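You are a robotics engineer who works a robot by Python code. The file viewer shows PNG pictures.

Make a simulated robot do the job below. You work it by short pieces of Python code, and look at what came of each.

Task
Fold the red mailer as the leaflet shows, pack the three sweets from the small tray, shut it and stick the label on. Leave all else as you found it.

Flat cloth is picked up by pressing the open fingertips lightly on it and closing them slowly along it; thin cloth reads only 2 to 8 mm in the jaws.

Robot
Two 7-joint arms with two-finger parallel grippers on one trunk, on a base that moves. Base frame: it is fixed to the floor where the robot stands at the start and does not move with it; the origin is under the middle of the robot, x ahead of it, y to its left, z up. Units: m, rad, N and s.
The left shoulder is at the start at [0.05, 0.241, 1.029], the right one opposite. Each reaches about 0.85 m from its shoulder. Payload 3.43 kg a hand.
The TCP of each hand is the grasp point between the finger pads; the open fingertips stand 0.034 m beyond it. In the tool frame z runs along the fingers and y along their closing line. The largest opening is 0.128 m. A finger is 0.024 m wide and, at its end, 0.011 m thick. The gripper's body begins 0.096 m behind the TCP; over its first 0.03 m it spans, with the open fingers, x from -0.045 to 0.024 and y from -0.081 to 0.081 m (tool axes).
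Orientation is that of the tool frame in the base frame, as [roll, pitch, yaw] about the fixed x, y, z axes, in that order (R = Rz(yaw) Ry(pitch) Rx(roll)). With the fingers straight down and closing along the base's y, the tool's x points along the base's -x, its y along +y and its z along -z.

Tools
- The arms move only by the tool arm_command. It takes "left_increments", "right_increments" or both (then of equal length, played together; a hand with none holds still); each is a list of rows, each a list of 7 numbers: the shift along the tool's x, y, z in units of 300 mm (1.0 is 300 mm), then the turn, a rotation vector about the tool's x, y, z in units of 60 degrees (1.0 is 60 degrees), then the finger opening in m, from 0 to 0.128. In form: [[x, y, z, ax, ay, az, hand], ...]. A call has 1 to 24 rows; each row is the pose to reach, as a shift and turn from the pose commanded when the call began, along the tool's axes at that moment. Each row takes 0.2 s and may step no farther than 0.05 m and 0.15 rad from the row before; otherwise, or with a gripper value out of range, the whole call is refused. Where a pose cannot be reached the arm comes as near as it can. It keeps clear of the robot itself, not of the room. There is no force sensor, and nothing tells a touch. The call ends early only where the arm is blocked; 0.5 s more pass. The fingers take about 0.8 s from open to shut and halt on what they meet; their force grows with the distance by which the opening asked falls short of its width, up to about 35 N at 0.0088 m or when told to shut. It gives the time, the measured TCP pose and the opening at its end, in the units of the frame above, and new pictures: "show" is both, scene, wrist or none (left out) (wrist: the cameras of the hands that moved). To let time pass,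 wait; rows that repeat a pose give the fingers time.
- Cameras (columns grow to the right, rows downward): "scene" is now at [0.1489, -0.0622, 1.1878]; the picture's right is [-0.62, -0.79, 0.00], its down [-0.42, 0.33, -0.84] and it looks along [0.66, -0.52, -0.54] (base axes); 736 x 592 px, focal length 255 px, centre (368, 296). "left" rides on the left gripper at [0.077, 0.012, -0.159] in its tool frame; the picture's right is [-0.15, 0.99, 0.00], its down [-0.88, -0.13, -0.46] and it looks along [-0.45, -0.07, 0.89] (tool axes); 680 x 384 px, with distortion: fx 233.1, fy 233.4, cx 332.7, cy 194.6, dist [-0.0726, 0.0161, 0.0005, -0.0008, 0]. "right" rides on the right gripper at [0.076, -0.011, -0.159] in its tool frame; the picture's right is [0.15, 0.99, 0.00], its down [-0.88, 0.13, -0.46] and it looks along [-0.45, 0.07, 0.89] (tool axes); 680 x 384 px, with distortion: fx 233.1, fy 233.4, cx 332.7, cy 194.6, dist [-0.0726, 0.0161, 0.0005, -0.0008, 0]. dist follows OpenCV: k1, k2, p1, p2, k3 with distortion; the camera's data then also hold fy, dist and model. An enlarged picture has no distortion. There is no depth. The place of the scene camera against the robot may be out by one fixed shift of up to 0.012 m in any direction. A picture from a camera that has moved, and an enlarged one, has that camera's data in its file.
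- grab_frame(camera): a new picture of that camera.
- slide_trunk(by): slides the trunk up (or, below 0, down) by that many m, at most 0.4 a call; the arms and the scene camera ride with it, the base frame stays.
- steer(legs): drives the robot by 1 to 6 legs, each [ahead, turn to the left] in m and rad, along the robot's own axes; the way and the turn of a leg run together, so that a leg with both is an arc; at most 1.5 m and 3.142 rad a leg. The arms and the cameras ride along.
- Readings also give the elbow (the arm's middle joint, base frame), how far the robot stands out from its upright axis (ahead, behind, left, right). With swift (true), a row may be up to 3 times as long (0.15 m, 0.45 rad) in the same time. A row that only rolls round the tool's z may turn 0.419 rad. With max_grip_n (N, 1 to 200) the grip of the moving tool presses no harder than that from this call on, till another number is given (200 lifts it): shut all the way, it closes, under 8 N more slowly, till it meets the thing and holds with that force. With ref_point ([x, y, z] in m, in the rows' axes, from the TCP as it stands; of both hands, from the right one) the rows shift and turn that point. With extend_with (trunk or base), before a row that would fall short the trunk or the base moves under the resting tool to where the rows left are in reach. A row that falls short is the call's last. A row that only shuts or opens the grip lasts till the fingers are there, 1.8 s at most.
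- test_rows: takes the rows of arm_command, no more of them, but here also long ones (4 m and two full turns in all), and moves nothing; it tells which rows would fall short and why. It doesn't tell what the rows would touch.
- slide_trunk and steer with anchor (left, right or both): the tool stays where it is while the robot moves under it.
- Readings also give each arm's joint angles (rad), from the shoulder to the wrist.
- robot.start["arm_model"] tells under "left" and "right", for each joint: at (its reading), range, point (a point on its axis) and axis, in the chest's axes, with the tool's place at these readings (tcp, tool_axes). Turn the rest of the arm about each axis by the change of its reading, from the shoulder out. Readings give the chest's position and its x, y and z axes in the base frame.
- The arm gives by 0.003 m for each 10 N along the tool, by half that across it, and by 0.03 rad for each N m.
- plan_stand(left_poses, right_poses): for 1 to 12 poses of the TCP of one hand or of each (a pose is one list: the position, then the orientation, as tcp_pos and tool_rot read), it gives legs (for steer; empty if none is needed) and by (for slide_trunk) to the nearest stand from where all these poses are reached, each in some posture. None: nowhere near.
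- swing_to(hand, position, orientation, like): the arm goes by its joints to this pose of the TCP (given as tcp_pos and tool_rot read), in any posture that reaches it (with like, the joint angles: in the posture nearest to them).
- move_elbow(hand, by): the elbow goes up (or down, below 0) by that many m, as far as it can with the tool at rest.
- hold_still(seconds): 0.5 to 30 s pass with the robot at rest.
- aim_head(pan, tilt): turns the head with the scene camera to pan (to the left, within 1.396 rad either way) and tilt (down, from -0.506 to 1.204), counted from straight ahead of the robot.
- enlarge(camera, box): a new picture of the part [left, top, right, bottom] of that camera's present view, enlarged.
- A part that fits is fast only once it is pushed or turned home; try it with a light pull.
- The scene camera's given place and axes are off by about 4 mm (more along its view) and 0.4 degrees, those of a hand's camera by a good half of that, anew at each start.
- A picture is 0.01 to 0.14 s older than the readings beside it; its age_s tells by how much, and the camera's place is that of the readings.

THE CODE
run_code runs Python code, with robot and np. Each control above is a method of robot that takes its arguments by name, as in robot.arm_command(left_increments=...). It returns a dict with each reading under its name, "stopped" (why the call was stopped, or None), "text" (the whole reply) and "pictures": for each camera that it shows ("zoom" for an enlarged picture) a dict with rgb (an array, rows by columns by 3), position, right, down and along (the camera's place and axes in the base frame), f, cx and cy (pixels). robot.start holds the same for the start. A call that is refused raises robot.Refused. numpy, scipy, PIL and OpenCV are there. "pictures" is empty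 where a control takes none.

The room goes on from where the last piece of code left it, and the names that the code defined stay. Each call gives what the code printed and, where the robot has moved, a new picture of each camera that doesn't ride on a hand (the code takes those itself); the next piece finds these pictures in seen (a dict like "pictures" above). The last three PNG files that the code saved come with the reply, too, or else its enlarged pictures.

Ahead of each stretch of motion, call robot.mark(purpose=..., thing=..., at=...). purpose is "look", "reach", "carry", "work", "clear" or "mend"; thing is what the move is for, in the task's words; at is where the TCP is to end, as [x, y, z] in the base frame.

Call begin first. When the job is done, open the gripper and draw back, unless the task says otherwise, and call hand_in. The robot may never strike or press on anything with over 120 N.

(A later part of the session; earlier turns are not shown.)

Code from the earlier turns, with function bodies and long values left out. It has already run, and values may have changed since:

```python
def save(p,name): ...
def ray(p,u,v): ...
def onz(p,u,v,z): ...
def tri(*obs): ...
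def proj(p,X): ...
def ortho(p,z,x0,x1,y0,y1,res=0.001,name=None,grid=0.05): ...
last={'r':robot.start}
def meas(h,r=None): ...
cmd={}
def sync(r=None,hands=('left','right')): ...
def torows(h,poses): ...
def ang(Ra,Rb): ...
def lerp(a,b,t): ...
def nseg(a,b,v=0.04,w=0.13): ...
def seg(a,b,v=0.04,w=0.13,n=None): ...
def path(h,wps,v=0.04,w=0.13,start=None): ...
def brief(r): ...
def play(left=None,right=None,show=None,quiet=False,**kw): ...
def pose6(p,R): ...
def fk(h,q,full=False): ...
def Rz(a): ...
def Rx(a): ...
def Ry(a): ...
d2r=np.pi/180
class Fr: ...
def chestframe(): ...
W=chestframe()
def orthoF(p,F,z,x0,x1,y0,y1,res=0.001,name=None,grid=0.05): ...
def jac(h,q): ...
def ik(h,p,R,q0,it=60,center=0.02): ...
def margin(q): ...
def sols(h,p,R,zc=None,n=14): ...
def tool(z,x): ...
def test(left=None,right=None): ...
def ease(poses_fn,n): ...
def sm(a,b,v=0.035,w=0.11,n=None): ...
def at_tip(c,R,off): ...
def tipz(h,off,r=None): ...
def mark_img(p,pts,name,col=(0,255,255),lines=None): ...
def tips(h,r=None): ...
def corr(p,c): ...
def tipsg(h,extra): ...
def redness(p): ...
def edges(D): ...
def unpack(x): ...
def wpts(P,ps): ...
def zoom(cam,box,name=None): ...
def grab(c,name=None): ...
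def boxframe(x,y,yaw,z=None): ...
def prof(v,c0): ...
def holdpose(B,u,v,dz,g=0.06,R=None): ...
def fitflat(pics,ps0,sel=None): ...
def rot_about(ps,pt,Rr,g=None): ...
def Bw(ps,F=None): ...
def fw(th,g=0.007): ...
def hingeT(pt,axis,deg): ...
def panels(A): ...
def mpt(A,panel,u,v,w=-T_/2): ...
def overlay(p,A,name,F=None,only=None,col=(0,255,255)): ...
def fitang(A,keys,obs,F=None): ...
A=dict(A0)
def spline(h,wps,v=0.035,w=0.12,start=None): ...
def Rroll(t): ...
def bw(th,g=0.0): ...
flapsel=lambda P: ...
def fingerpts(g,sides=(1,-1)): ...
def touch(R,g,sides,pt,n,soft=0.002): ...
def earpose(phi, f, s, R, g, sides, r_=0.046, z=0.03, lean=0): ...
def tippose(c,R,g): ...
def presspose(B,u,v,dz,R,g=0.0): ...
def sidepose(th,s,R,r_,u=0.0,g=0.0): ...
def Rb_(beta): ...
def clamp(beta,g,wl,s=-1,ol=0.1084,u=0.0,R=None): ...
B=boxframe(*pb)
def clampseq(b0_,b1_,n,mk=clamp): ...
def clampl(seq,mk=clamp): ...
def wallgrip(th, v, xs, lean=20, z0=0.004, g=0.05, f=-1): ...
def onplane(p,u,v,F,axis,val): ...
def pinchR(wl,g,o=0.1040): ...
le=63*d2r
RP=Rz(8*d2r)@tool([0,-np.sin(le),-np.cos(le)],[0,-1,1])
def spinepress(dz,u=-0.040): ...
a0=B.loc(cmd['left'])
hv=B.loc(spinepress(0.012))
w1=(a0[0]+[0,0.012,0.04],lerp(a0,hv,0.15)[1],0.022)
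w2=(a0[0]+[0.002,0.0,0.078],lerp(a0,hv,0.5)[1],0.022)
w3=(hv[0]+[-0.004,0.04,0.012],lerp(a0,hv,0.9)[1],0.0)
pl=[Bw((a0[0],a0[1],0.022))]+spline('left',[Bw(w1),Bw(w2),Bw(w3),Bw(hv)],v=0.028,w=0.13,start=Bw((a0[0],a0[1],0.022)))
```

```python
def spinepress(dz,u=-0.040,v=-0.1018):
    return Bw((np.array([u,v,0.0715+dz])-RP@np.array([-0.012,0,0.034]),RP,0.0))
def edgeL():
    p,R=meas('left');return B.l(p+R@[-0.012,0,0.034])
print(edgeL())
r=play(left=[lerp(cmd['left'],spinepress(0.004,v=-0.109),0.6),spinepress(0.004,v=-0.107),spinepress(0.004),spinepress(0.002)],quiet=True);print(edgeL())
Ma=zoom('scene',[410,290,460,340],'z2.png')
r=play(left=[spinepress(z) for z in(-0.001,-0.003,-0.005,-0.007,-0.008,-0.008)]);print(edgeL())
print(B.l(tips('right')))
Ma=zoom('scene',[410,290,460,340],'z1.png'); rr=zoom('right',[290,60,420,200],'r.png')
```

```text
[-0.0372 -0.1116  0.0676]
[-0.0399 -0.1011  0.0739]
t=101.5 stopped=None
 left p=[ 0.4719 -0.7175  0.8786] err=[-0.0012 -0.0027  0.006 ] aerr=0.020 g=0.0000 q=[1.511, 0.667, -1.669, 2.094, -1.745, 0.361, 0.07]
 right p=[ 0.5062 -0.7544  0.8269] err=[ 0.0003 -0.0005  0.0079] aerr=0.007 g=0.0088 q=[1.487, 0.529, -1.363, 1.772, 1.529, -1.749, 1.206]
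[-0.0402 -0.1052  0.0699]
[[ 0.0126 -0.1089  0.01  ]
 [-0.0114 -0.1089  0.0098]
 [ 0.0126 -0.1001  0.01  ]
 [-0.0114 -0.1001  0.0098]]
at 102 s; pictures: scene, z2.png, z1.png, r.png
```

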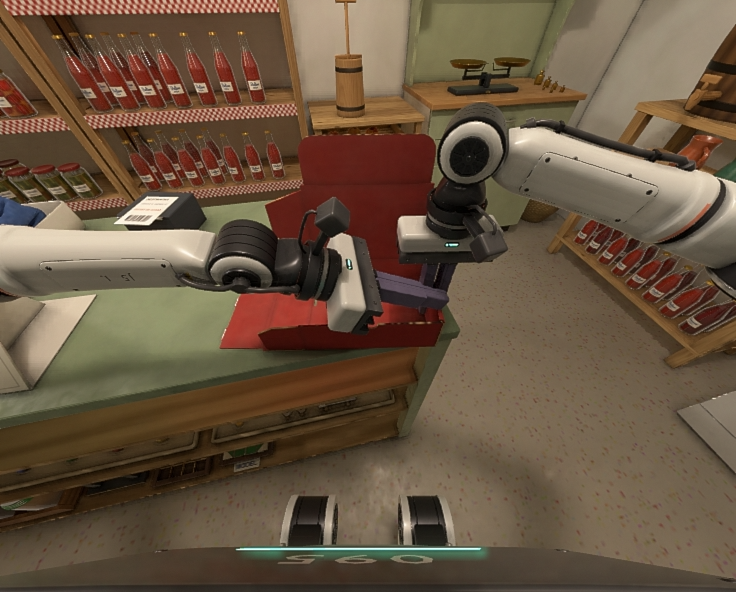

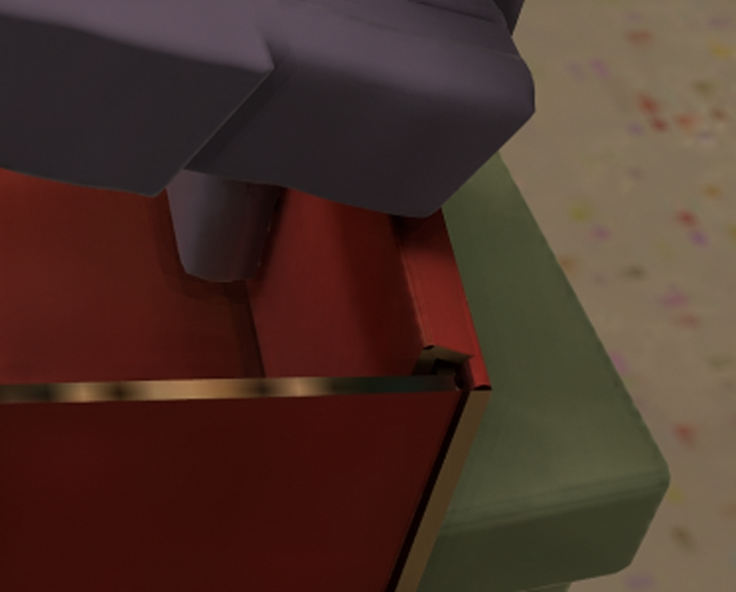

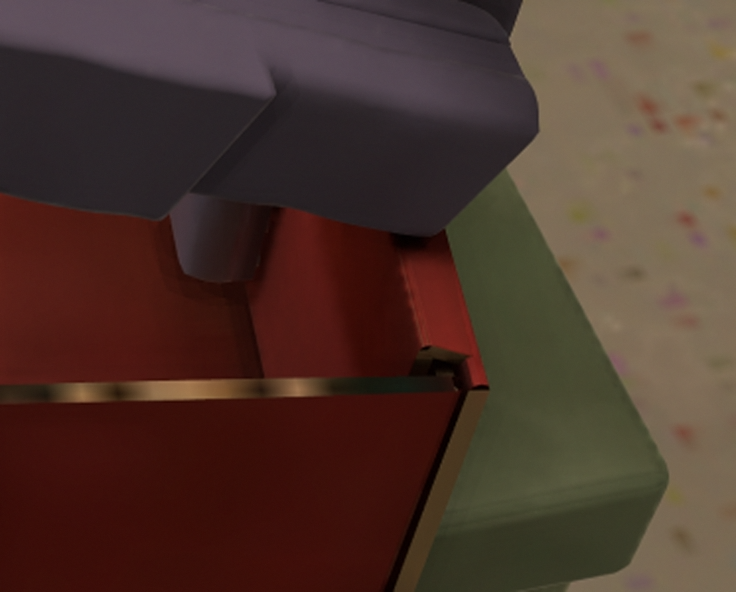

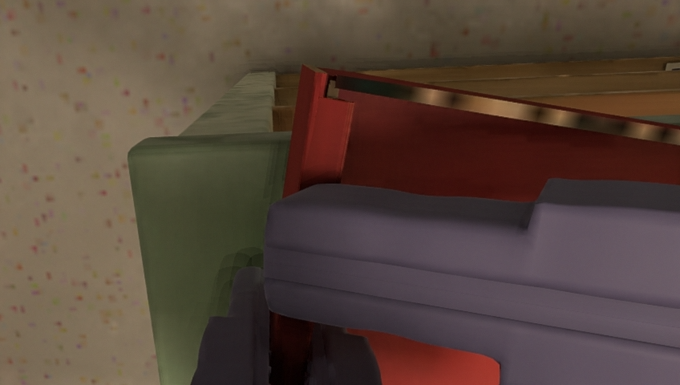

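```python
r=play(left=[spinepress(-0.006,v=-0.1000),spinepress(-0.006,v=-0.0985)]+[spinepress(-0.007,v=-0.0980)]*3,right=[pinchR(0.007,0.0055),pinchR(0.009,0.013,0.103)]+[pinchR(0.009,0.013,0.1025)]*3);print(edgeL())
print(B.l(tips('right')))
Ma=zoom('scene',[410,290,460,340],'z1.png'); rr=zoom('right',[290,60,420,200],'r.png')
```

```text
t=102.6 stopped=None
 left p=[ 0.474  -0.7136  0.8796] err=[-0.0003 -0.0024  0.006 ] aerr=0.018 g=0.0000 q=[1.515, 0.677, -1.669, 2.1, -1.726, 0.363, 0.051]
 right p=[ 0.5056 -0.7536  0.8255] err=[-0.0008 -0.0011 -0.0005] aerr=0.005 g=0.0129 q=[1.487, 0.525, -1.361, 1.77, 1.534, -1.751, 1.21]
[-0.0395 -0.1008  0.0709]
[[ 0.0115 -0.1103  0.0085]
 [-0.0125 -0.1104  0.0086]
 [ 0.0115 -0.0974  0.0084]
 [-0.0125 -0.0975  0.0085]]
at 103 s; pictures: scene, z1.png, r.png
```

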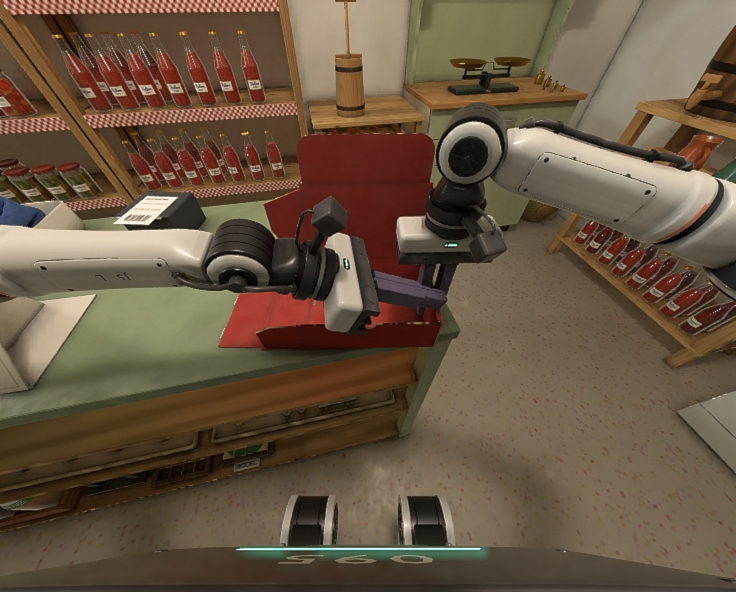

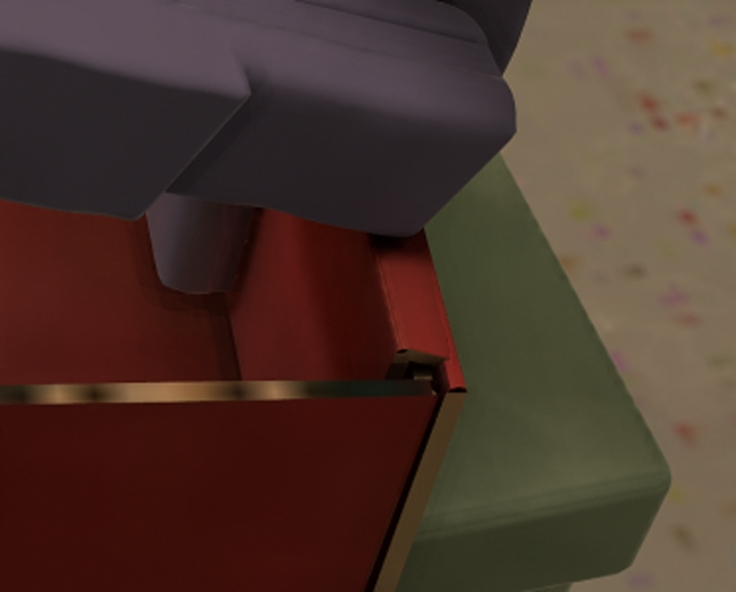

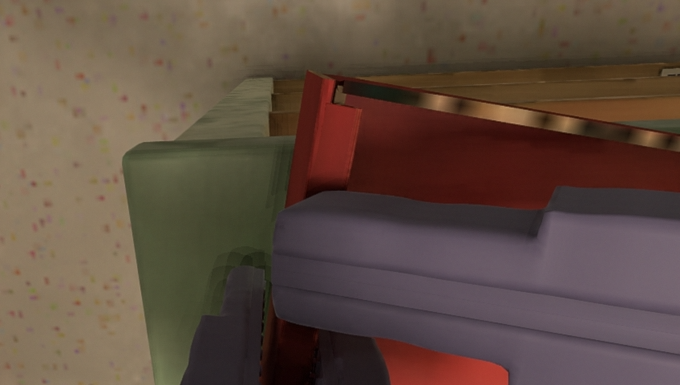

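```python
r=play(right=[pinchR(0.012,0.028,0.099),pinchR(0.014,0.028,0.097),pinchR(0.014,0.028,0.097)]);print(edgeL())
print(B.l(tips('right')))
Ma=zoom('scene',[400,280,460,340],'z1.png'); rr=zoom('right',[290,60,420,200],'r.png')
```

```text
t=103.3 stopped=None
 left p=[ 0.474  -0.7136  0.8797] err=[-0.0003 -0.0024  0.0061] aerr=0.018 g=0.0000 q=[1.513, 0.677, -1.669, 2.1, -1.726, 0.363, 0.051]
 right p=[ 0.509  -0.7482  0.8319] err=[ 0.0009 -0.0009  0.0009] aerr=0.005 g=0.0279 q=[1.496, 0.506, -1.356, 1.759, 1.541, -1.761, 1.22]
[-0.0395 -0.1008  0.071 ]
[[ 0.0131 -0.1116  0.0149]
 [-0.0109 -0.1117  0.015 ]
 [ 0.013  -0.0837  0.0148]
 [-0.011  -0.0838  0.0149]]
at 103 s; pictures: scene, z1.png, r.png
```

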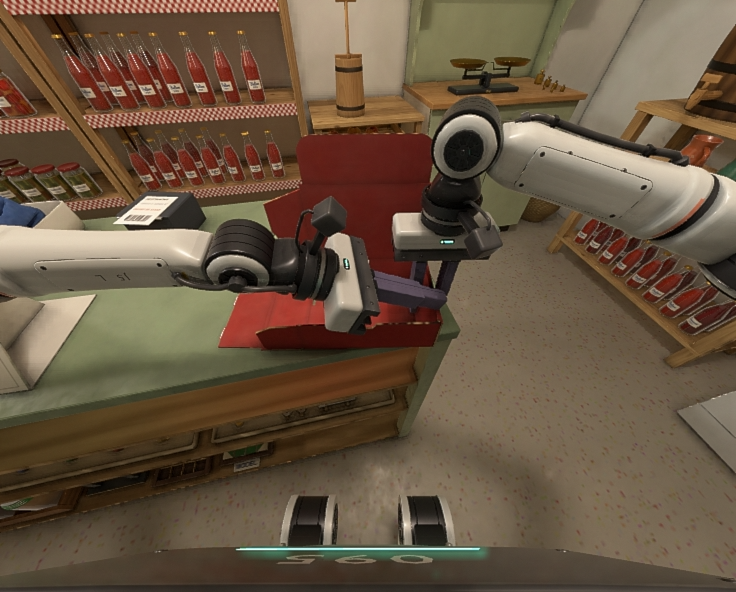

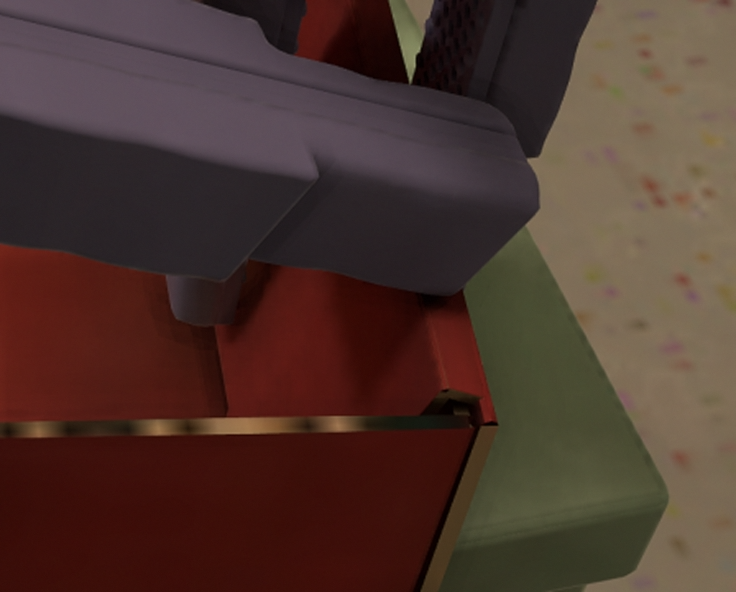

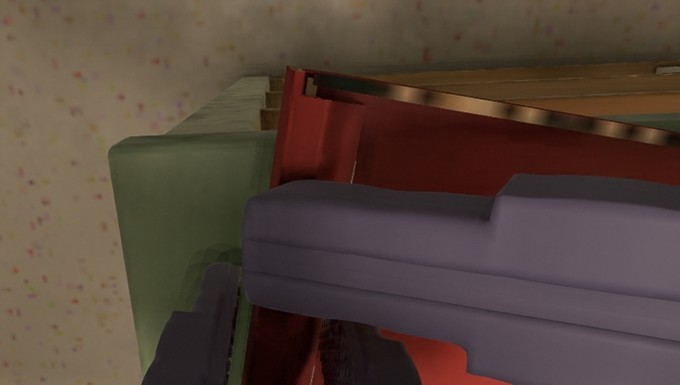

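```python
B=Fr(B.w([0,0.0033,0]),B.yaw)
pr=[pinchR(0.016,0.020,0.0985)]*2+[pinchR(0.018,0.020,0.0975)]*3
pl=[cmd['left']]*2+[spinepress(-0.002,v=-0.1025),spinepress(0.004,v=-0.102),spinepress(0.004,v=-0.1012)]
r=play(pl,pr,quiet=True);print(edgeL(),B.l(tips('right'))[::2])
Ma=zoom('scene',[405,290,455,340],'z2.png')
r=play(left=[spinepress(z,v=-0.1012+0.5*max(0,-z)) for z in(0.001,-0.002,-0.005,-0.008,-0.010,-0.011,-0.011)]);print(edgeL())
Ma=zoom('scene',[405,290,455,340],'z1.png'); rr=zoom('right',[290,60,420,200],'r.png')
```

```text
[-0.0397 -0.1021  0.0766] [[ 0.0117 -0.1077  0.0185]
 [ 0.0117 -0.0874  0.0184]]
t=106.8 stopped=None
 left p=[ 0.4754 -0.7095  0.8775] err=[-0.0007 -0.0036  0.0079] aerr=0.024 g=0.0000 q=[1.503, 0.698, -1.665, 2.11, -1.714, 0.358, 0.026]
 right p=[ 0.5083 -0.7443  0.8356] err=[-0.0007  0.0003  0.0006] aerr=0.003 g=0.0203 q=[1.501, 0.499, -1.353, 1.758, 1.546, -1.766, 1.227]
[-0.0394 -0.1     0.069 ]
at 107 s; pictures: scene, z2.png, z1.png, r.png
```

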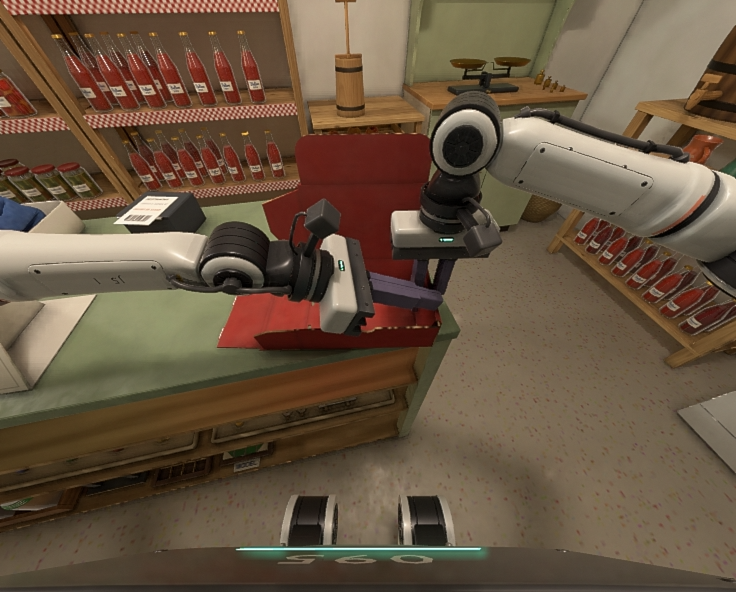

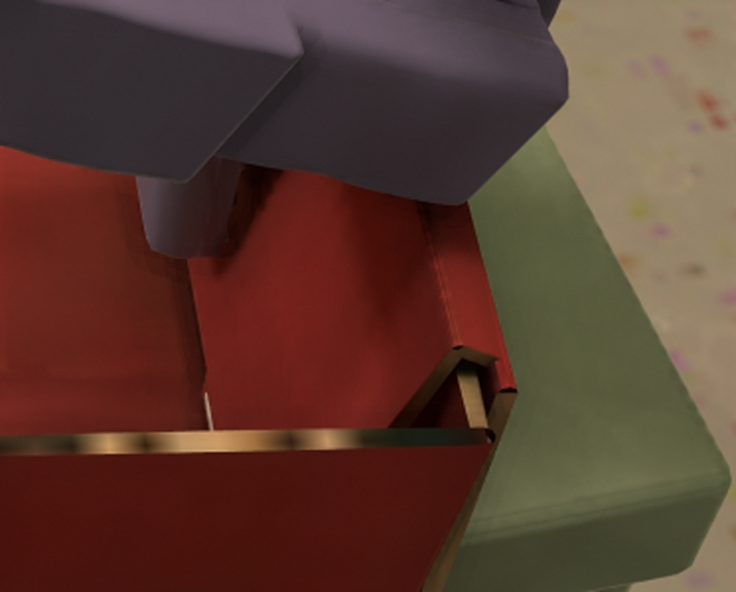

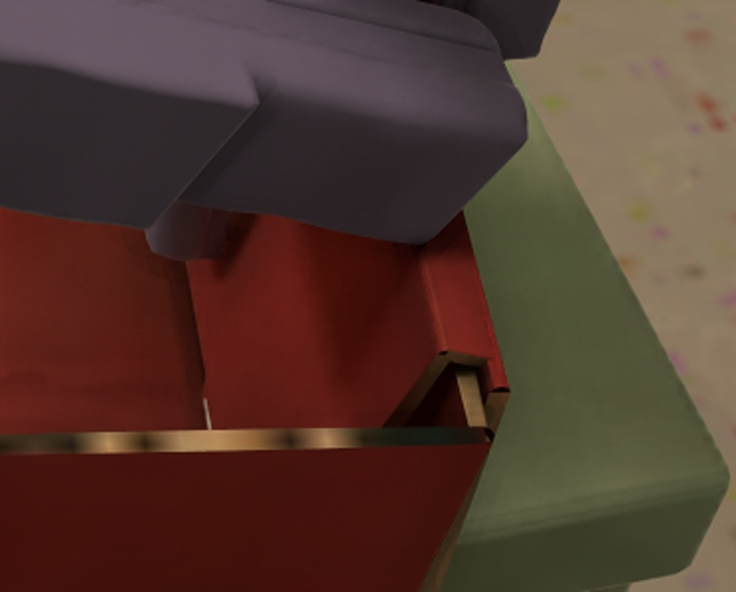

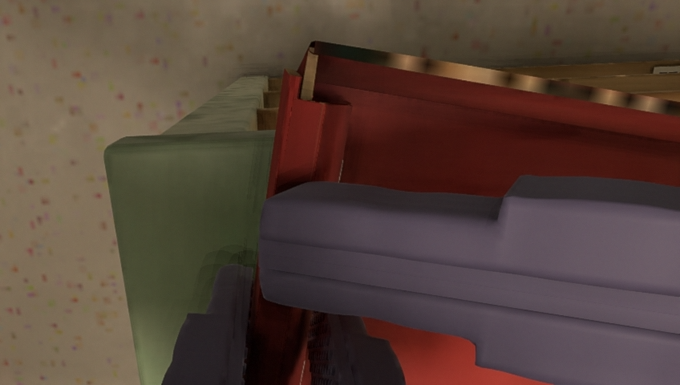

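```python
pr=[pinchR(0.017,0.012,0.0992),pinchR(0.015,0.005,0.101),pinchR(0.013,0.004,0.1025),pinchR(0.011,0.004,0.1033),pinchR(0.009,0.004,0.1035)]+[pinchR(0.008,0.004,0.1035)]*4
r=play(right=pr);print(edgeL(),B.l(tips('right'))[::2])
Ma=zoom('scene',[405,290,455,340],'z1.png'); rr=zoom('right',[290,60,420,200],'r.png')
```

```text
t=108.7 stopped=None
 left p=[ 0.4747 -0.7083  0.8771] err=[-0.0014 -0.0024  0.0075] aerr=0.023 g=0.0000 q=[1.499, 0.698, -1.665, 2.108, -1.723, 0.358, 0.033]
 right p=[ 0.5073 -0.7502  0.8341] err=[0.0002 0.0001 0.0091] aerr=0.004 g=0.0090 q=[1.494, 0.515, -1.351, 1.766, 1.539, -1.765, 1.216]
[-0.0402 -0.099   0.0685] [[ 0.0122 -0.1079  0.0171]
 [ 0.0122 -0.0989  0.0171]]
at 109 s; pictures: scene, z1.png, r.png
```

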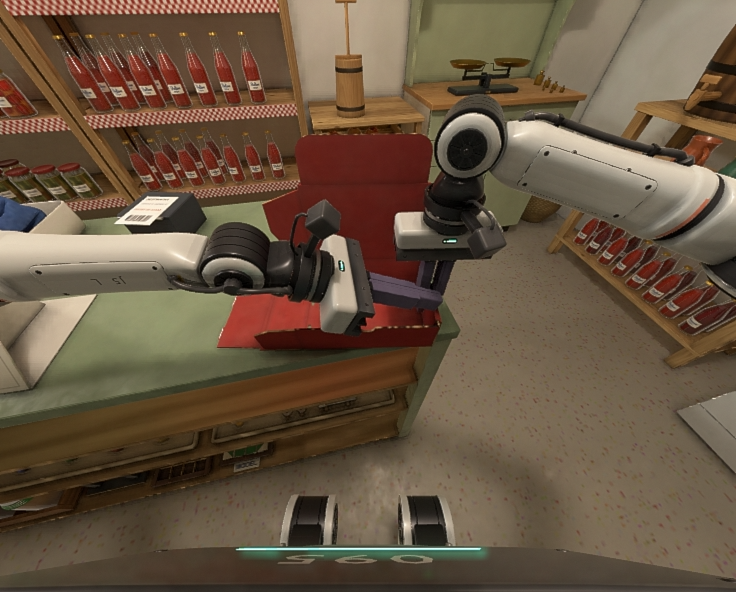

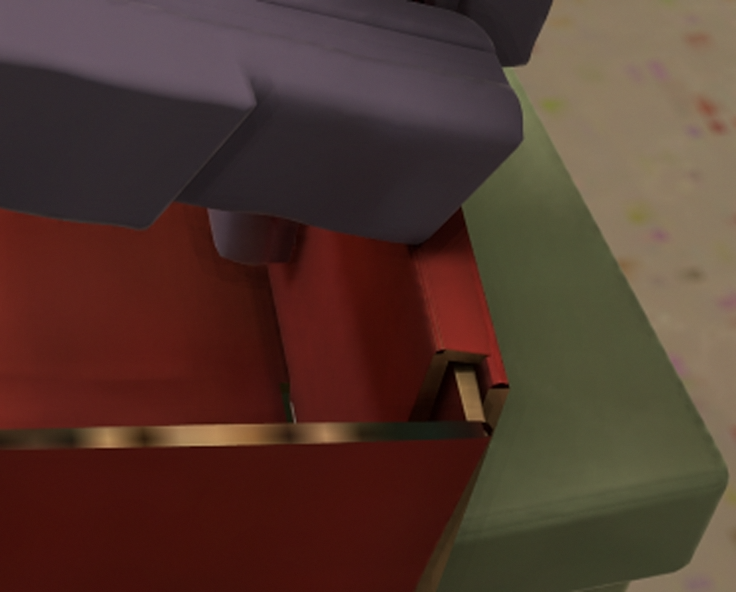

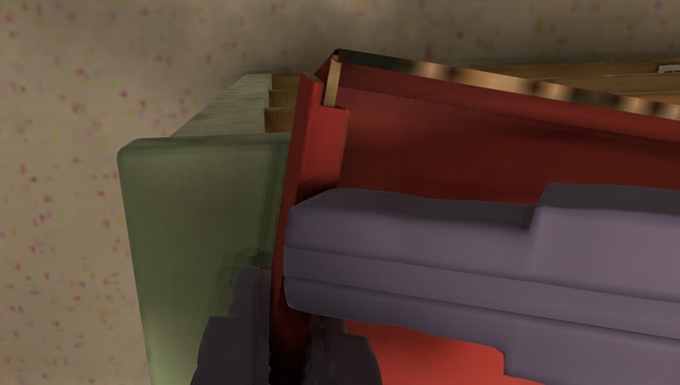

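```python
r=play(right=[pinchR(0.016,0.004,0.1035),pinchR(0.017,0.022,0.1035),pinchR(0.017,0.022,0.102),pinchR(0.017,0.022,0.101),pinchR(0.017,0.022,0.101)]);print(edgeL(),B.l(tips('right'))[::2])
Ma=zoom('scene',[405,290,455,340],'z1.png'); rr=zoom('right',[290,60,420,200],'r.png')
```

```text
t=111.4 stopped=None
 left p=[ 0.475  -0.708   0.8767] err=[-0.0011 -0.0021  0.0071] aerr=0.018 g=0.0000 q=[1.503, 0.698, -1.665, 2.11, -1.716, 0.361, 0.03]
 right p=[ 0.5094 -0.7495  0.8337] err=[ 0.0015 -0.0015 -0.0003] aerr=0.007 g=0.0222 q=[1.496, 0.508, -1.349, 1.756, 1.545, -1.77, 1.215]
[-0.0402 -0.0985  0.068 ] [[ 0.0137 -0.1132  0.0167]
 [ 0.0137 -0.091   0.0166]]
at 111 s; pictures: scene, z1.png, r.png
```

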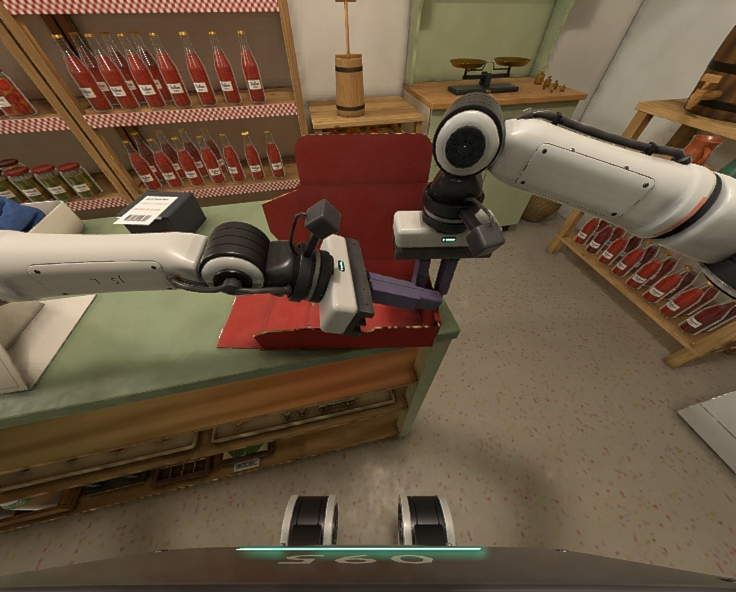

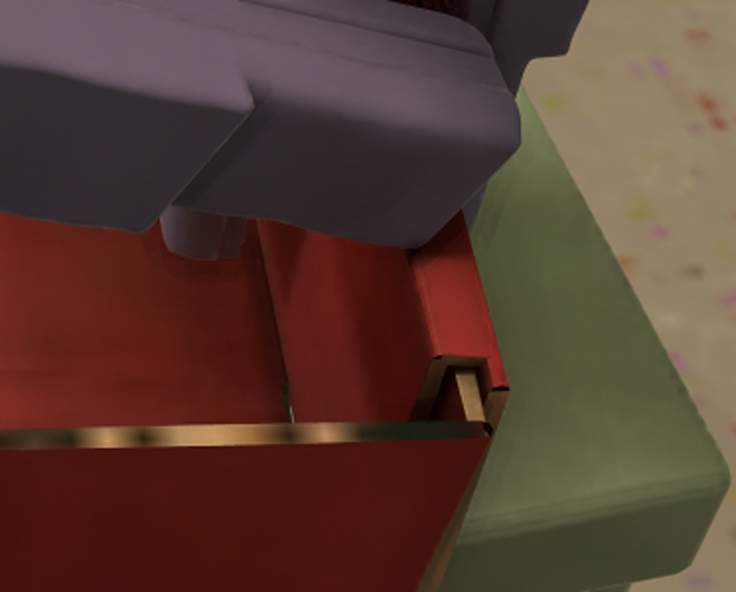

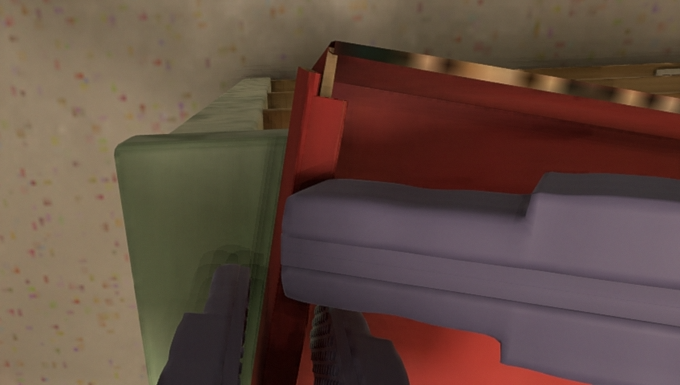

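```python
robot.mark(purpose='clear',thing='right inner wall of the red mailer',at=spinepress(0.02,v=-0.08)[0].tolist())
r=play(left=[spinepress(z,v=-0.0995+0.4*max(0,-z)) for z in(-0.007,-0.003,0.002,0.008)]+[spinepress(0.016,v=-0.09),spinepress(0.022,v=-0.07)])
Ma=zoom('scene',[395,275,465,345],'z1.png'); rr=zoom('right',[290,60,420,200],'r.png')
```

```text
t=113.1 stopped=None
 left p=[ 0.4818 -0.6822  0.9034] err=[-0.0024 -0.0007  0.0008] aerr=0.002 g=0.0000 q=[1.627, 0.787, -1.655, 2.157, -1.473, 0.414, -0.099]
 right p=[ 0.509  -0.7494  0.8319] err=[ 0.0011 -0.0014 -0.0021] aerr=0.007 g=0.0222 q=[1.539, 0.508, -1.365, 1.751, 1.581, -1.766, 1.216]
at 113 s; pictures: scene, z1.png, r.png
```

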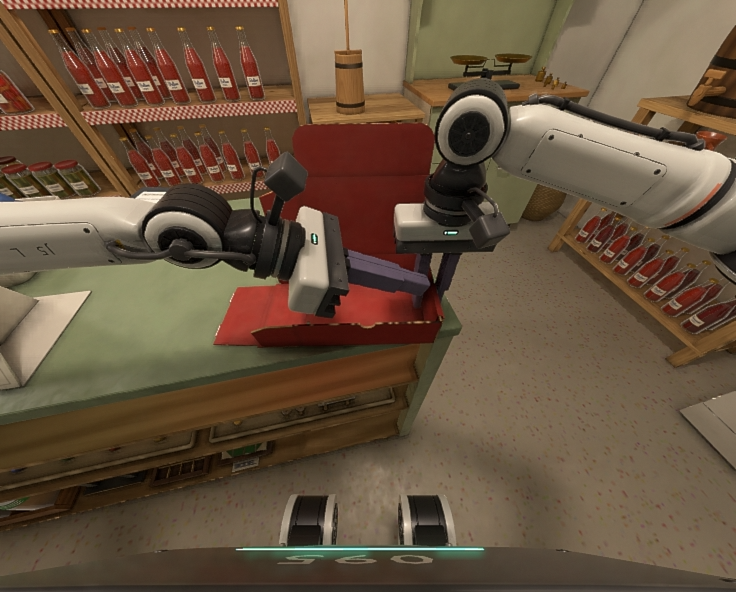

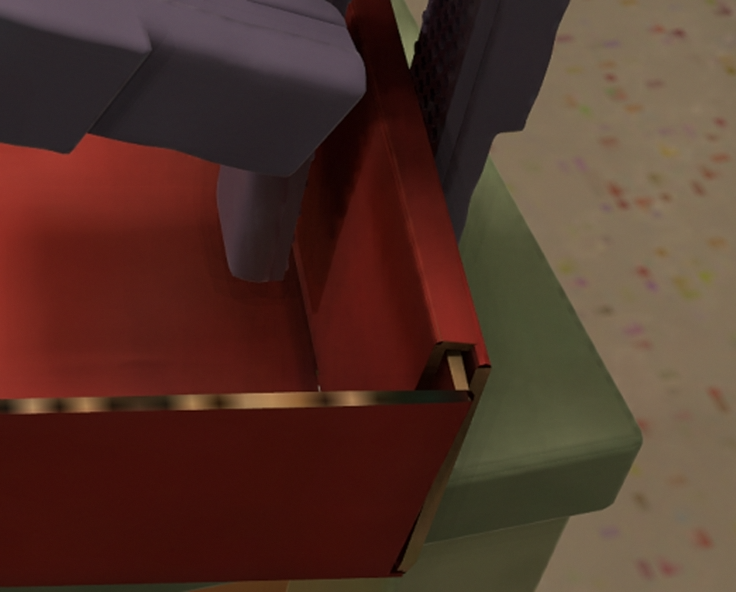

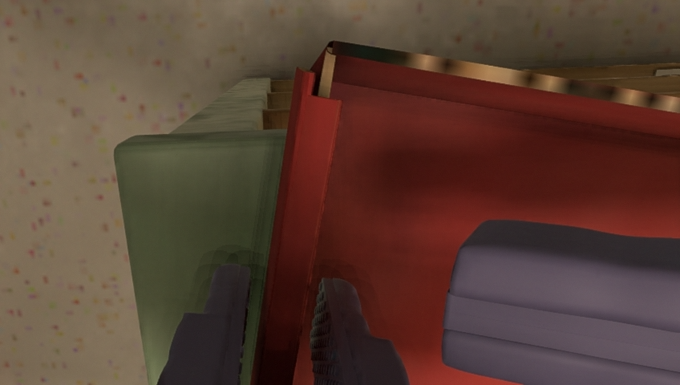

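```python
A.update(front=83,sideR=90,spR=90,inR=90,beR=90,feR=90)
def Rl_(beta,yaw=0): return Rz(yaw*d2r)@tool([0,-np.cos(beta*d2r),-np.sin(beta*d2r)],[-1,0,0])
REL=Rl_(38,10)
arcBL=[earpose(t,1,1,REL,0.0,(1,-1),lean=0.001+0.003*max(0,t-90)/48,z=0.022) for t in np.linspace(0,139,12)]
arcFL=[earpose(t,-1,1,REL,0.0,(1,-1),lean=0.0,z=0.022) for t in np.linspace(0,139,12)]
tp=lambda p:p[0]+p[1]@[0,0,0.034]
for p in arcBL[::2]+arcFL[::2]: print(tp(p))
a0=B.loc(cmd['left']);st=(arcBL[0][0]+[0.010,0.004,0],REL,0.0)
mid=lambda a,b,t:lerp(a,b,t)[1]
pl=spline('left',[Bw(tippose([-0.03,0.04,0.125],mid(a0,st,0.25),0)),Bw(tippose([-0.01,0.15,0.11],mid(a0,st,0.65),0)),Bw(tippose([0.045,0.192,0.05],mid(a0,st,0.95),0)),Bw(tippose([0.093,0.19,0.024],REL,0)),Bw(st)],v=0.035,w=0.14)
test(pl+[Bw(p) for p in arcBL+arcFL])
for xs in(1,-1):
    g0=wallgrip(88,-0.045,xs,lean=-20,g=0.036);hi=(g0[0]+[-0.004,-0.028,0.078],g0[1],0.04);b0_=B.loc(cmd['right'])
    pr=spline('right',[Bw((b0_[0]+[0,0,0.062],b0_[1],0.03)),Bw((b0_[0]+[-0.035,0.01,0.085],mid(b0_,hi,0.5),0.04)),Bw(hi),Bw(g0)],w=0.14,v=0.03)
    print(xs,len(pl),len(pr));test(None,pr)
def simarm(h,poses,q=None):
    F=chestframe();zc=last['r']['chest position'][2];q=np.array(last['r'][h+'_joint angles']) if q is None else q;out=[]
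    for ps_ in poses:
        p,R,_=F.loc(ps_);q,e=ik(h,p-[0,0,zc],R,q,it=25);pts=fk(h,q,True)[2]+[0,0,zc];out.append((q,e,F.w(pts[3]),F.w(pts[5])))
    return out
LEAF=np.array([[0.5756,-0.1269,0.785],[0.716,-0.146,1.06]])
def segdist(a,b,c,d_):
    P=np.linspace(a,b,15);Q=np.linspace(c,d_,15);return np.linalg.norm(P[:,None]-Q[None],axis=2).min()
o=simarm('left',pl+[Bw(p) for p in arcBL+arcFL])
print('leaflet distance',np.round([segdist(e,w_,*LEAF) for q,er,e,w_ in o],2))
```

```text
[0.0855 0.1481 0.022 ]
[0.0641 0.1499 0.022 ]
[0.0475 0.1399 0.022 ]
[0.0374 0.1228 0.022 ]
[0.0235 0.1007 0.022 ]
[0.022  0.0798 0.022 ]
[-0.083   0.1486  0.022 ]
[-0.0638  0.1472  0.022 ]
[-0.0474  0.1361  0.022 ]
[-0.0307  0.1204  0.022 ]
[-0.0127  0.1028  0.022 ]
[-0.0196  0.0836  0.022 ]
left every row is in reach
1 15 18
right every row is in reach
-1 15 18
right every row is in reach
leaflet distance [0.15 0.15 0.16 0.16 0.16 0.16 0.15 0.14 0.13 0.12 0.11 0.09 0.08 0.09 0.1  0.1  0.1  0.1  0.11 0.11 0.12 0.12 0.12 0.13 0.13 0.13 0.13 0.17 0.16 0.16 0.16
 0.15 0.15 0.15 0.14 0.14 0.15 0.15 0.15]
at 113 s; pictures: scene
```

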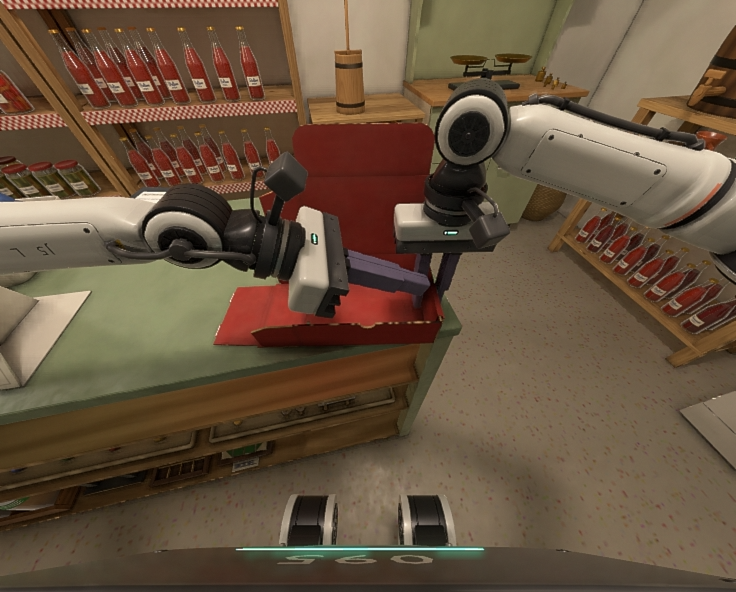

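```python
def arcL(f):
    return [earpose(t,f,1,Rl_(np.interp(t,[0,65],[48,38]),10),0.0,(1,-1),lean=(0.001+0.003*max(0,t-90)/48 if f>0 else 0),z=0.022) for t in np.linspace(0,139,12)]
arcBL=arcL(1);arcFL=arcL(-1);R48=Rl_(48,10);R52=Rl_(52,10)
st=(arcBL[0][0]+[0.010,0.004,0],R48,0.0);s52=(0,R52,0)
pl=spline('left',[Bw(tippose([-0.03,0.03,0.12],mid(a0,s52,0.3),0)),Bw(tippose([-0.01,0.12,0.10],mid(a0,s52,0.75),0)),Bw(tippose([0.04,0.182,0.04],R52,0)),Bw(tippose([0.096,0.183,0.024],R52,0)),Bw(st)],v=0.033,w=0.14)
o=simarm('left',pl+[Bw(p) for p in arcBL+arcFL]);print('leaflet distance',np.round([segdist(e,w_,*LEAF) for q,er,e,w_ in o],2))
g0=wallgrip(88,-0.045,1,lean=-20,g=0.036);hi=(g0[0]+[-0.004,-0.028,0.078],g0[1],0.04);b0_=B.loc(cmd['right'])
pr=[cmd['right']]*2+spline('right',[Bw((b0_[0]+[0,-0.002,0.062],b0_[1],0.03)),Bw((b0_[0]+[-0.04,0.01,0.085],mid(b0_,hi,0.5),0.04)),Bw(hi),Bw(g0)],w=0.14,v=0.03)
test(pl,pr)
robot.mark(purpose='reach',thing='left back ear of the red mailer',at=pl[-1][0].tolist())
r=play(pl,pr)
Ma=zoom('scene',[190,200,480,400]);overlay(Ma,A,'z1.png'); rr=grab('right');overlay(rr,A,'r.png');l=grab('left');overlay(l,A,'l.png')
print(W.l(r['left_elbow']))
```

```text
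leaflet distance [0.15 0.15 0.16 0.16 0.16 0.16 0.16 0.16 0.16 0.15 0.14 0.13 0.12 0.11 0.11 0.12 0.11 0.11 0.11 0.12 0.12 0.12 0.12 0.13 0.13 0.13 0.13 0.19 0.18 0.17 0.16
 0.16 0.15 0.15 0.14 0.15 0.15 0.15 0.15]
left every row is in reach
right every row is in reach
t=117.5 stopped=None
 left p=[ 0.6803 -0.5157  0.83  ] err=[-0.0012  0.0002 -0.0003] aerr=0.005 g=0.0000 q=[1.337, 0.956, -1.295, 1.588, -1.164, 1.138, -2.435]
 right p=[ 0.4552 -0.6836  0.8209] err=[ 0.0004 -0.0001 -0.0021] aerr=0.002 g=0.0360 q=[1.552, 0.723, -1.477, 2.126, 1.635, -1.3, 2.941]
[0.24   0.4857 0.9812]
at 117 s; pictures: scene, z1.png, r.png, l.png
```

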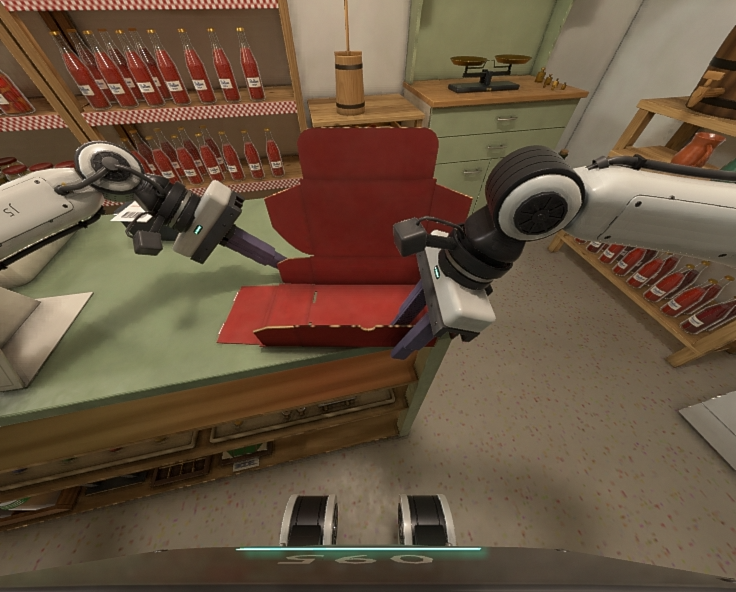

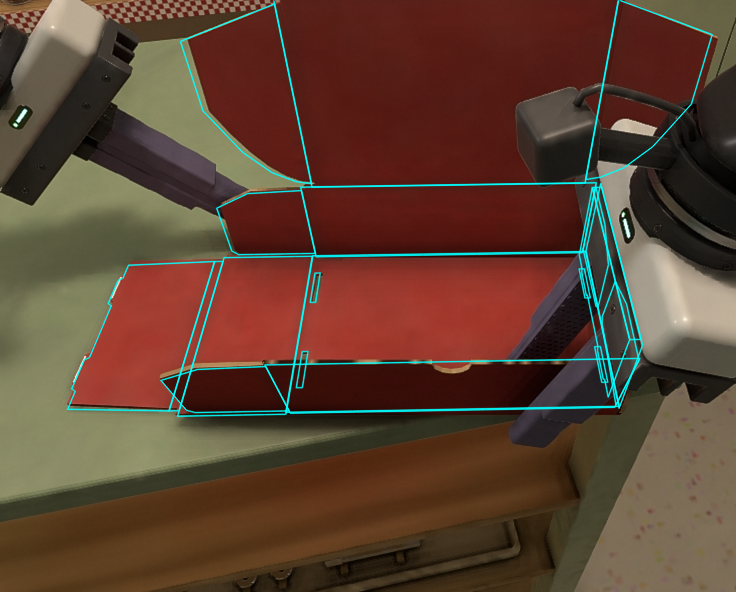

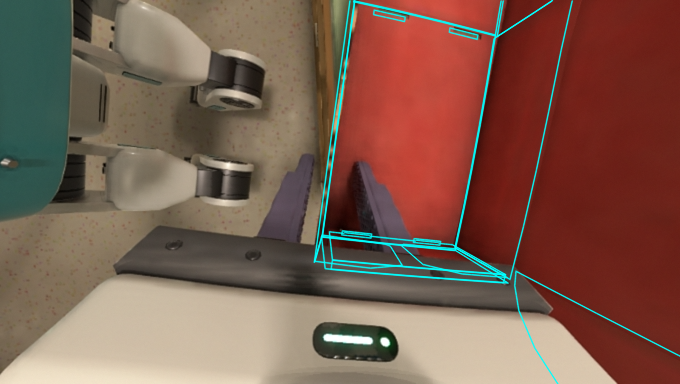

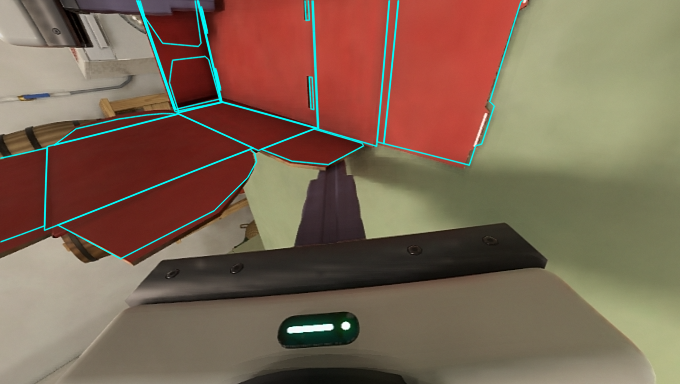

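```python
B=Fr(B.w([0,-0.0015,0]),B.yaw)
def wgR(th,g=0.0): return Bw(wallgrip(th,-0.0435,1,lean=-20,g=g,z0=0.005))
test(None,[wgR(85),wgR(90)])
robot.mark(purpose='reach',thing='front wall of the red mailer',at=wgR(90)[0].tolist())
r=play(right=[wgR(86,0.016),wgR(85,0),wgR(85,0),wgR(86,0),wgR(88,0),wgR(90,0)],quiet=True)
robot.mark(purpose='work',thing='left back ear of the red mailer',at=Bw(arcBL[-1])[0].tolist())
r=play(left=[Bw(p) for p in arcBL])
A['front']=90;A2=dict(A);A2['beL']=139
Ma=zoom('scene',[220,230,420,380]); overlay(Ma,A2,'z1.png');l=zoom('left',[170,0,500,230]);overlay(l,A2,'l.png')
```

```text
right every row is in reach
t=121.9 stopped=None
 left p=[ 0.5935 -0.5693  0.826 ] err=[-0.0001 -0.0012  0.0001] aerr=0.003 g=0.0000 q=[1.204, 1.016, -1.281, 1.92, -1.222, 0.843, -2.272]
 right p=[ 0.4572 -0.686   0.8251] err=[ 0.0011 -0.002   0.001 ] aerr=0.019 g=0.0023 q=[1.552, 0.719, -1.464, 2.094, 1.674, -1.318, 2.934]
at 122 s; pictures: scene, z1.png, l.png
```

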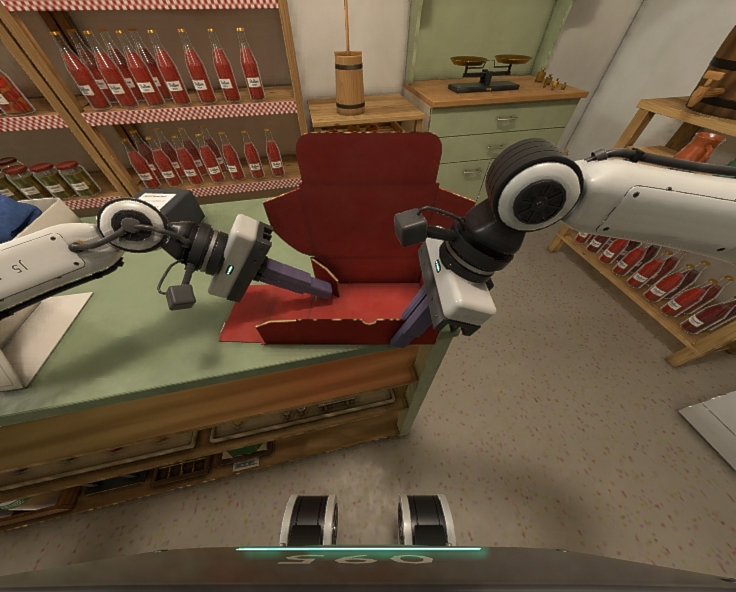

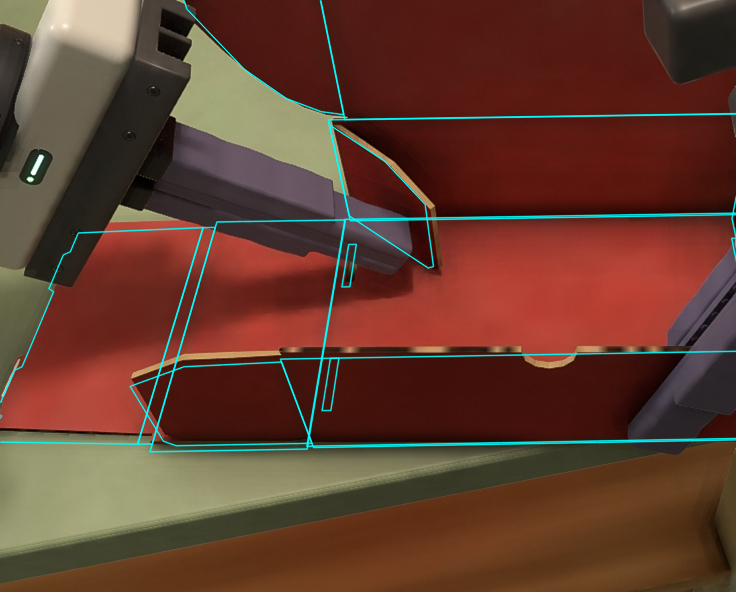

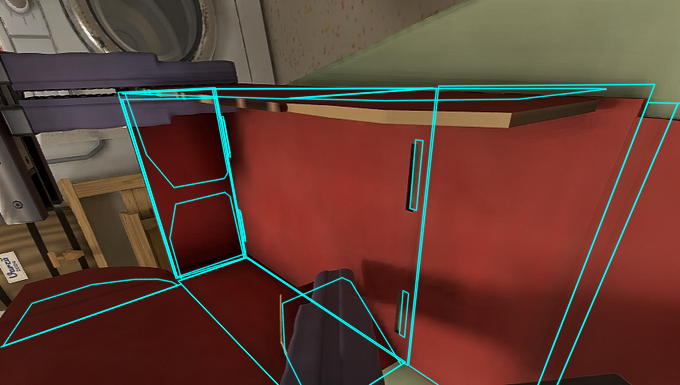

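```python
R38=Rl_(38,10)
pl=spline('left',[Bw(tippose([0.008,0.10,0.022],R38,0)),Bw(tippose([-0.015,0.15,0.023],Rl_(42,10),0)),Bw(tippose([-0.055,0.186,0.024],R48,0)),Bw(tippose([-0.096,0.184,0.023],R48,0)),Bw((arcFL[0][0]+[-0.009,0.006,0],R48,0.0))],v=0.027)
arc=[Bw(p) for p in arcFL]
test(pl+arc)
robot.mark(purpose='work',thing='left front ear of the red mailer',at=arc[-1][0].tolist())
r=play(left=pl+arc)
A['beL']=91;A2=dict(A);A2['feL']=139
Ma=zoom('scene',[220,230,420,380]); overlay(Ma,A2,'z1.png');l=zoom('left',[170,0,500,230]);overlay(l,A2,'l.png')
```

```text
left every row is in reach
t=126.5 stopped=None
 left p=[ 0.5433 -0.5463  0.8262] err=[0.0011 0.001  0.0003] aerr=0.001 g=0.0000 q=[1.204, 1.154, -1.325, 2.145, -1.283, 0.764, -2.169]
 right p=[ 0.4569 -0.6852  0.8245] err=[ 0.0008 -0.0012  0.0004] aerr=0.005 g=0.0023 q=[1.55, 0.719, -1.464, 2.091, 1.682, -1.319, 2.918]
at 126 s; pictures: scene, z1.png, l.png
```

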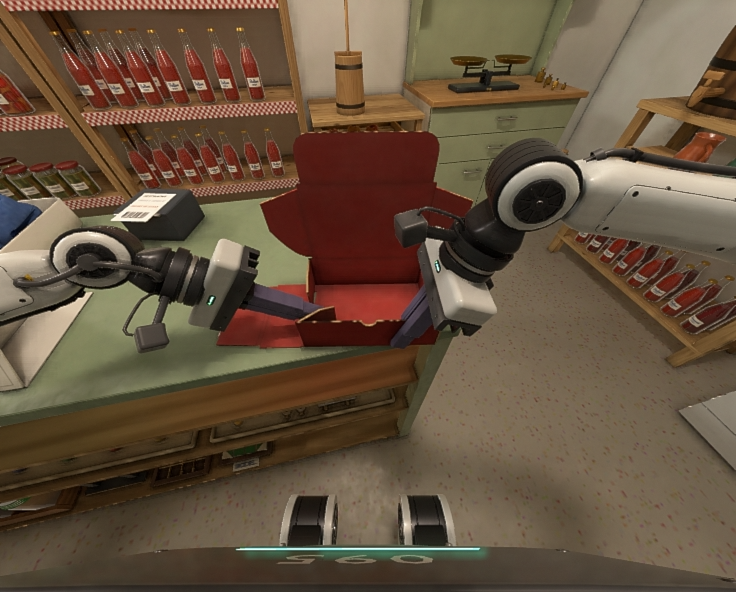

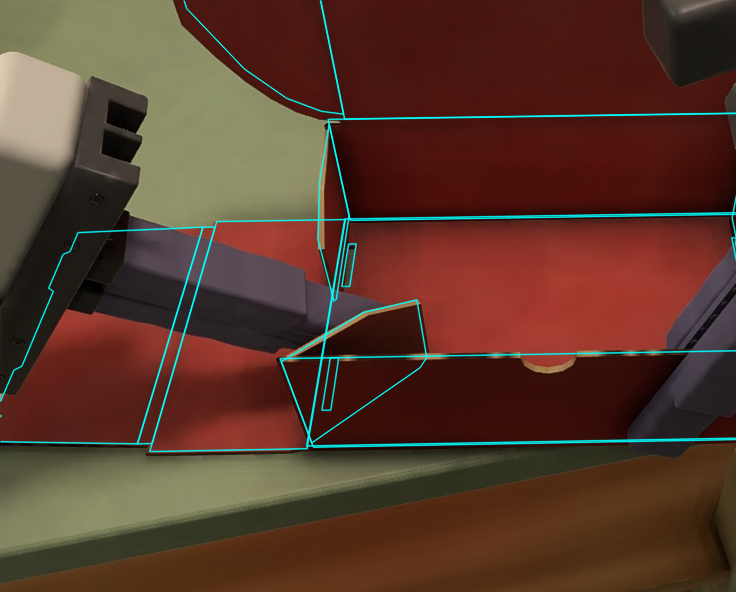

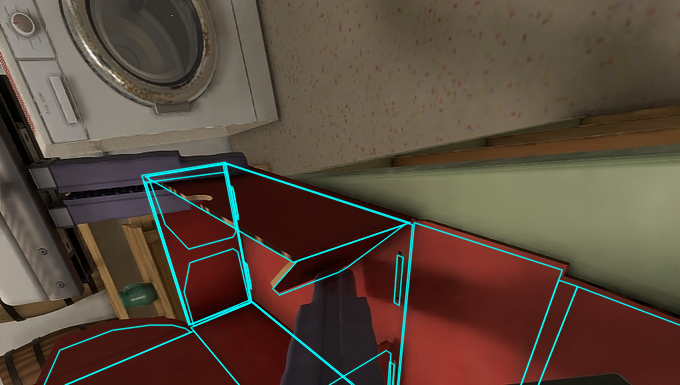

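```python
A['feL']=90
hR=B.loc(cmd['right'])
def tilt(t): return Bw(rot_about(hR,[0,-0.1084,-0.0024],Rx(t*d2r)))
R38s=Rl_(38,0)
pl1=spline('left',[Bw(tippose([-0.008,0.105,0.023],R38,0)),Bw(tippose([-0.04,0.15,0.026],Rl_(39,6),0)),Bw(tippose([-0.104,0.18,0.024],Rl_(40,0),0)),Bw(tippose([-0.104,0.192,0.017],R38s,0))],v=0.03)
pr1=[cmd['right']]*len(pl1)
pr2=ease(lambda t:tilt(16*t),6); pl2=[pl1[-1]]*5
pl3=sm(pl1[-1],Bw(tippose([0.0,0.192,0.017],R38s,0)),v=0.024)
test(pl1+pl3,pr2)
o=simarm('left',pl1+pl3);print('leaflet distance',np.round([segdist(e,w_,*LEAF) for q,er,e,w_ in o],2))
robot.mark(purpose='reach',thing='left side wall of the red mailer',at=pl3[-1][0].tolist())
r=play(pl1+pl2,pr1[:-1]+pr2)
Ma=zoom('scene',[160,170,480,400],'z1.png');l=grab('left','l.png')
Bt_=Fr(B.o,B.yaw);Bt_.R=B.R@Rx(16*d2r);Bt_.o=B.w([0,-0.1084,-0.0024])-Bt_.R@np.array([0,-0.1084,-0.0024])
overlay(Ma,A,'z1.png',F=Bt_)
```

```text
left every row is in reach
right every row is in reach
leaflet distance [0.15 0.14 0.14 0.14 0.15 0.15 0.13 0.13 0.12 0.1  0.09 0.09]
t=129.1 stopped=None
 left p=[ 0.5084 -0.4134  0.8221] err=[-0.0012 -0.0003  0.0012] aerr=0.004 g=0.0000 q=[1.042, 1.559, -1.232, 2.161, -0.813, 0.984, -2.854]
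 right p=[ 0.452  -0.6991  0.8353] err=[ 0.0003 -0.0018 -0.0018] aerr=0.007 g=0.0023 q=[1.41, 0.944, -1.361, 2.138, 1.799, -1.121, 2.681]
at 129 s; pictures: scene, l.png, z1.png
```

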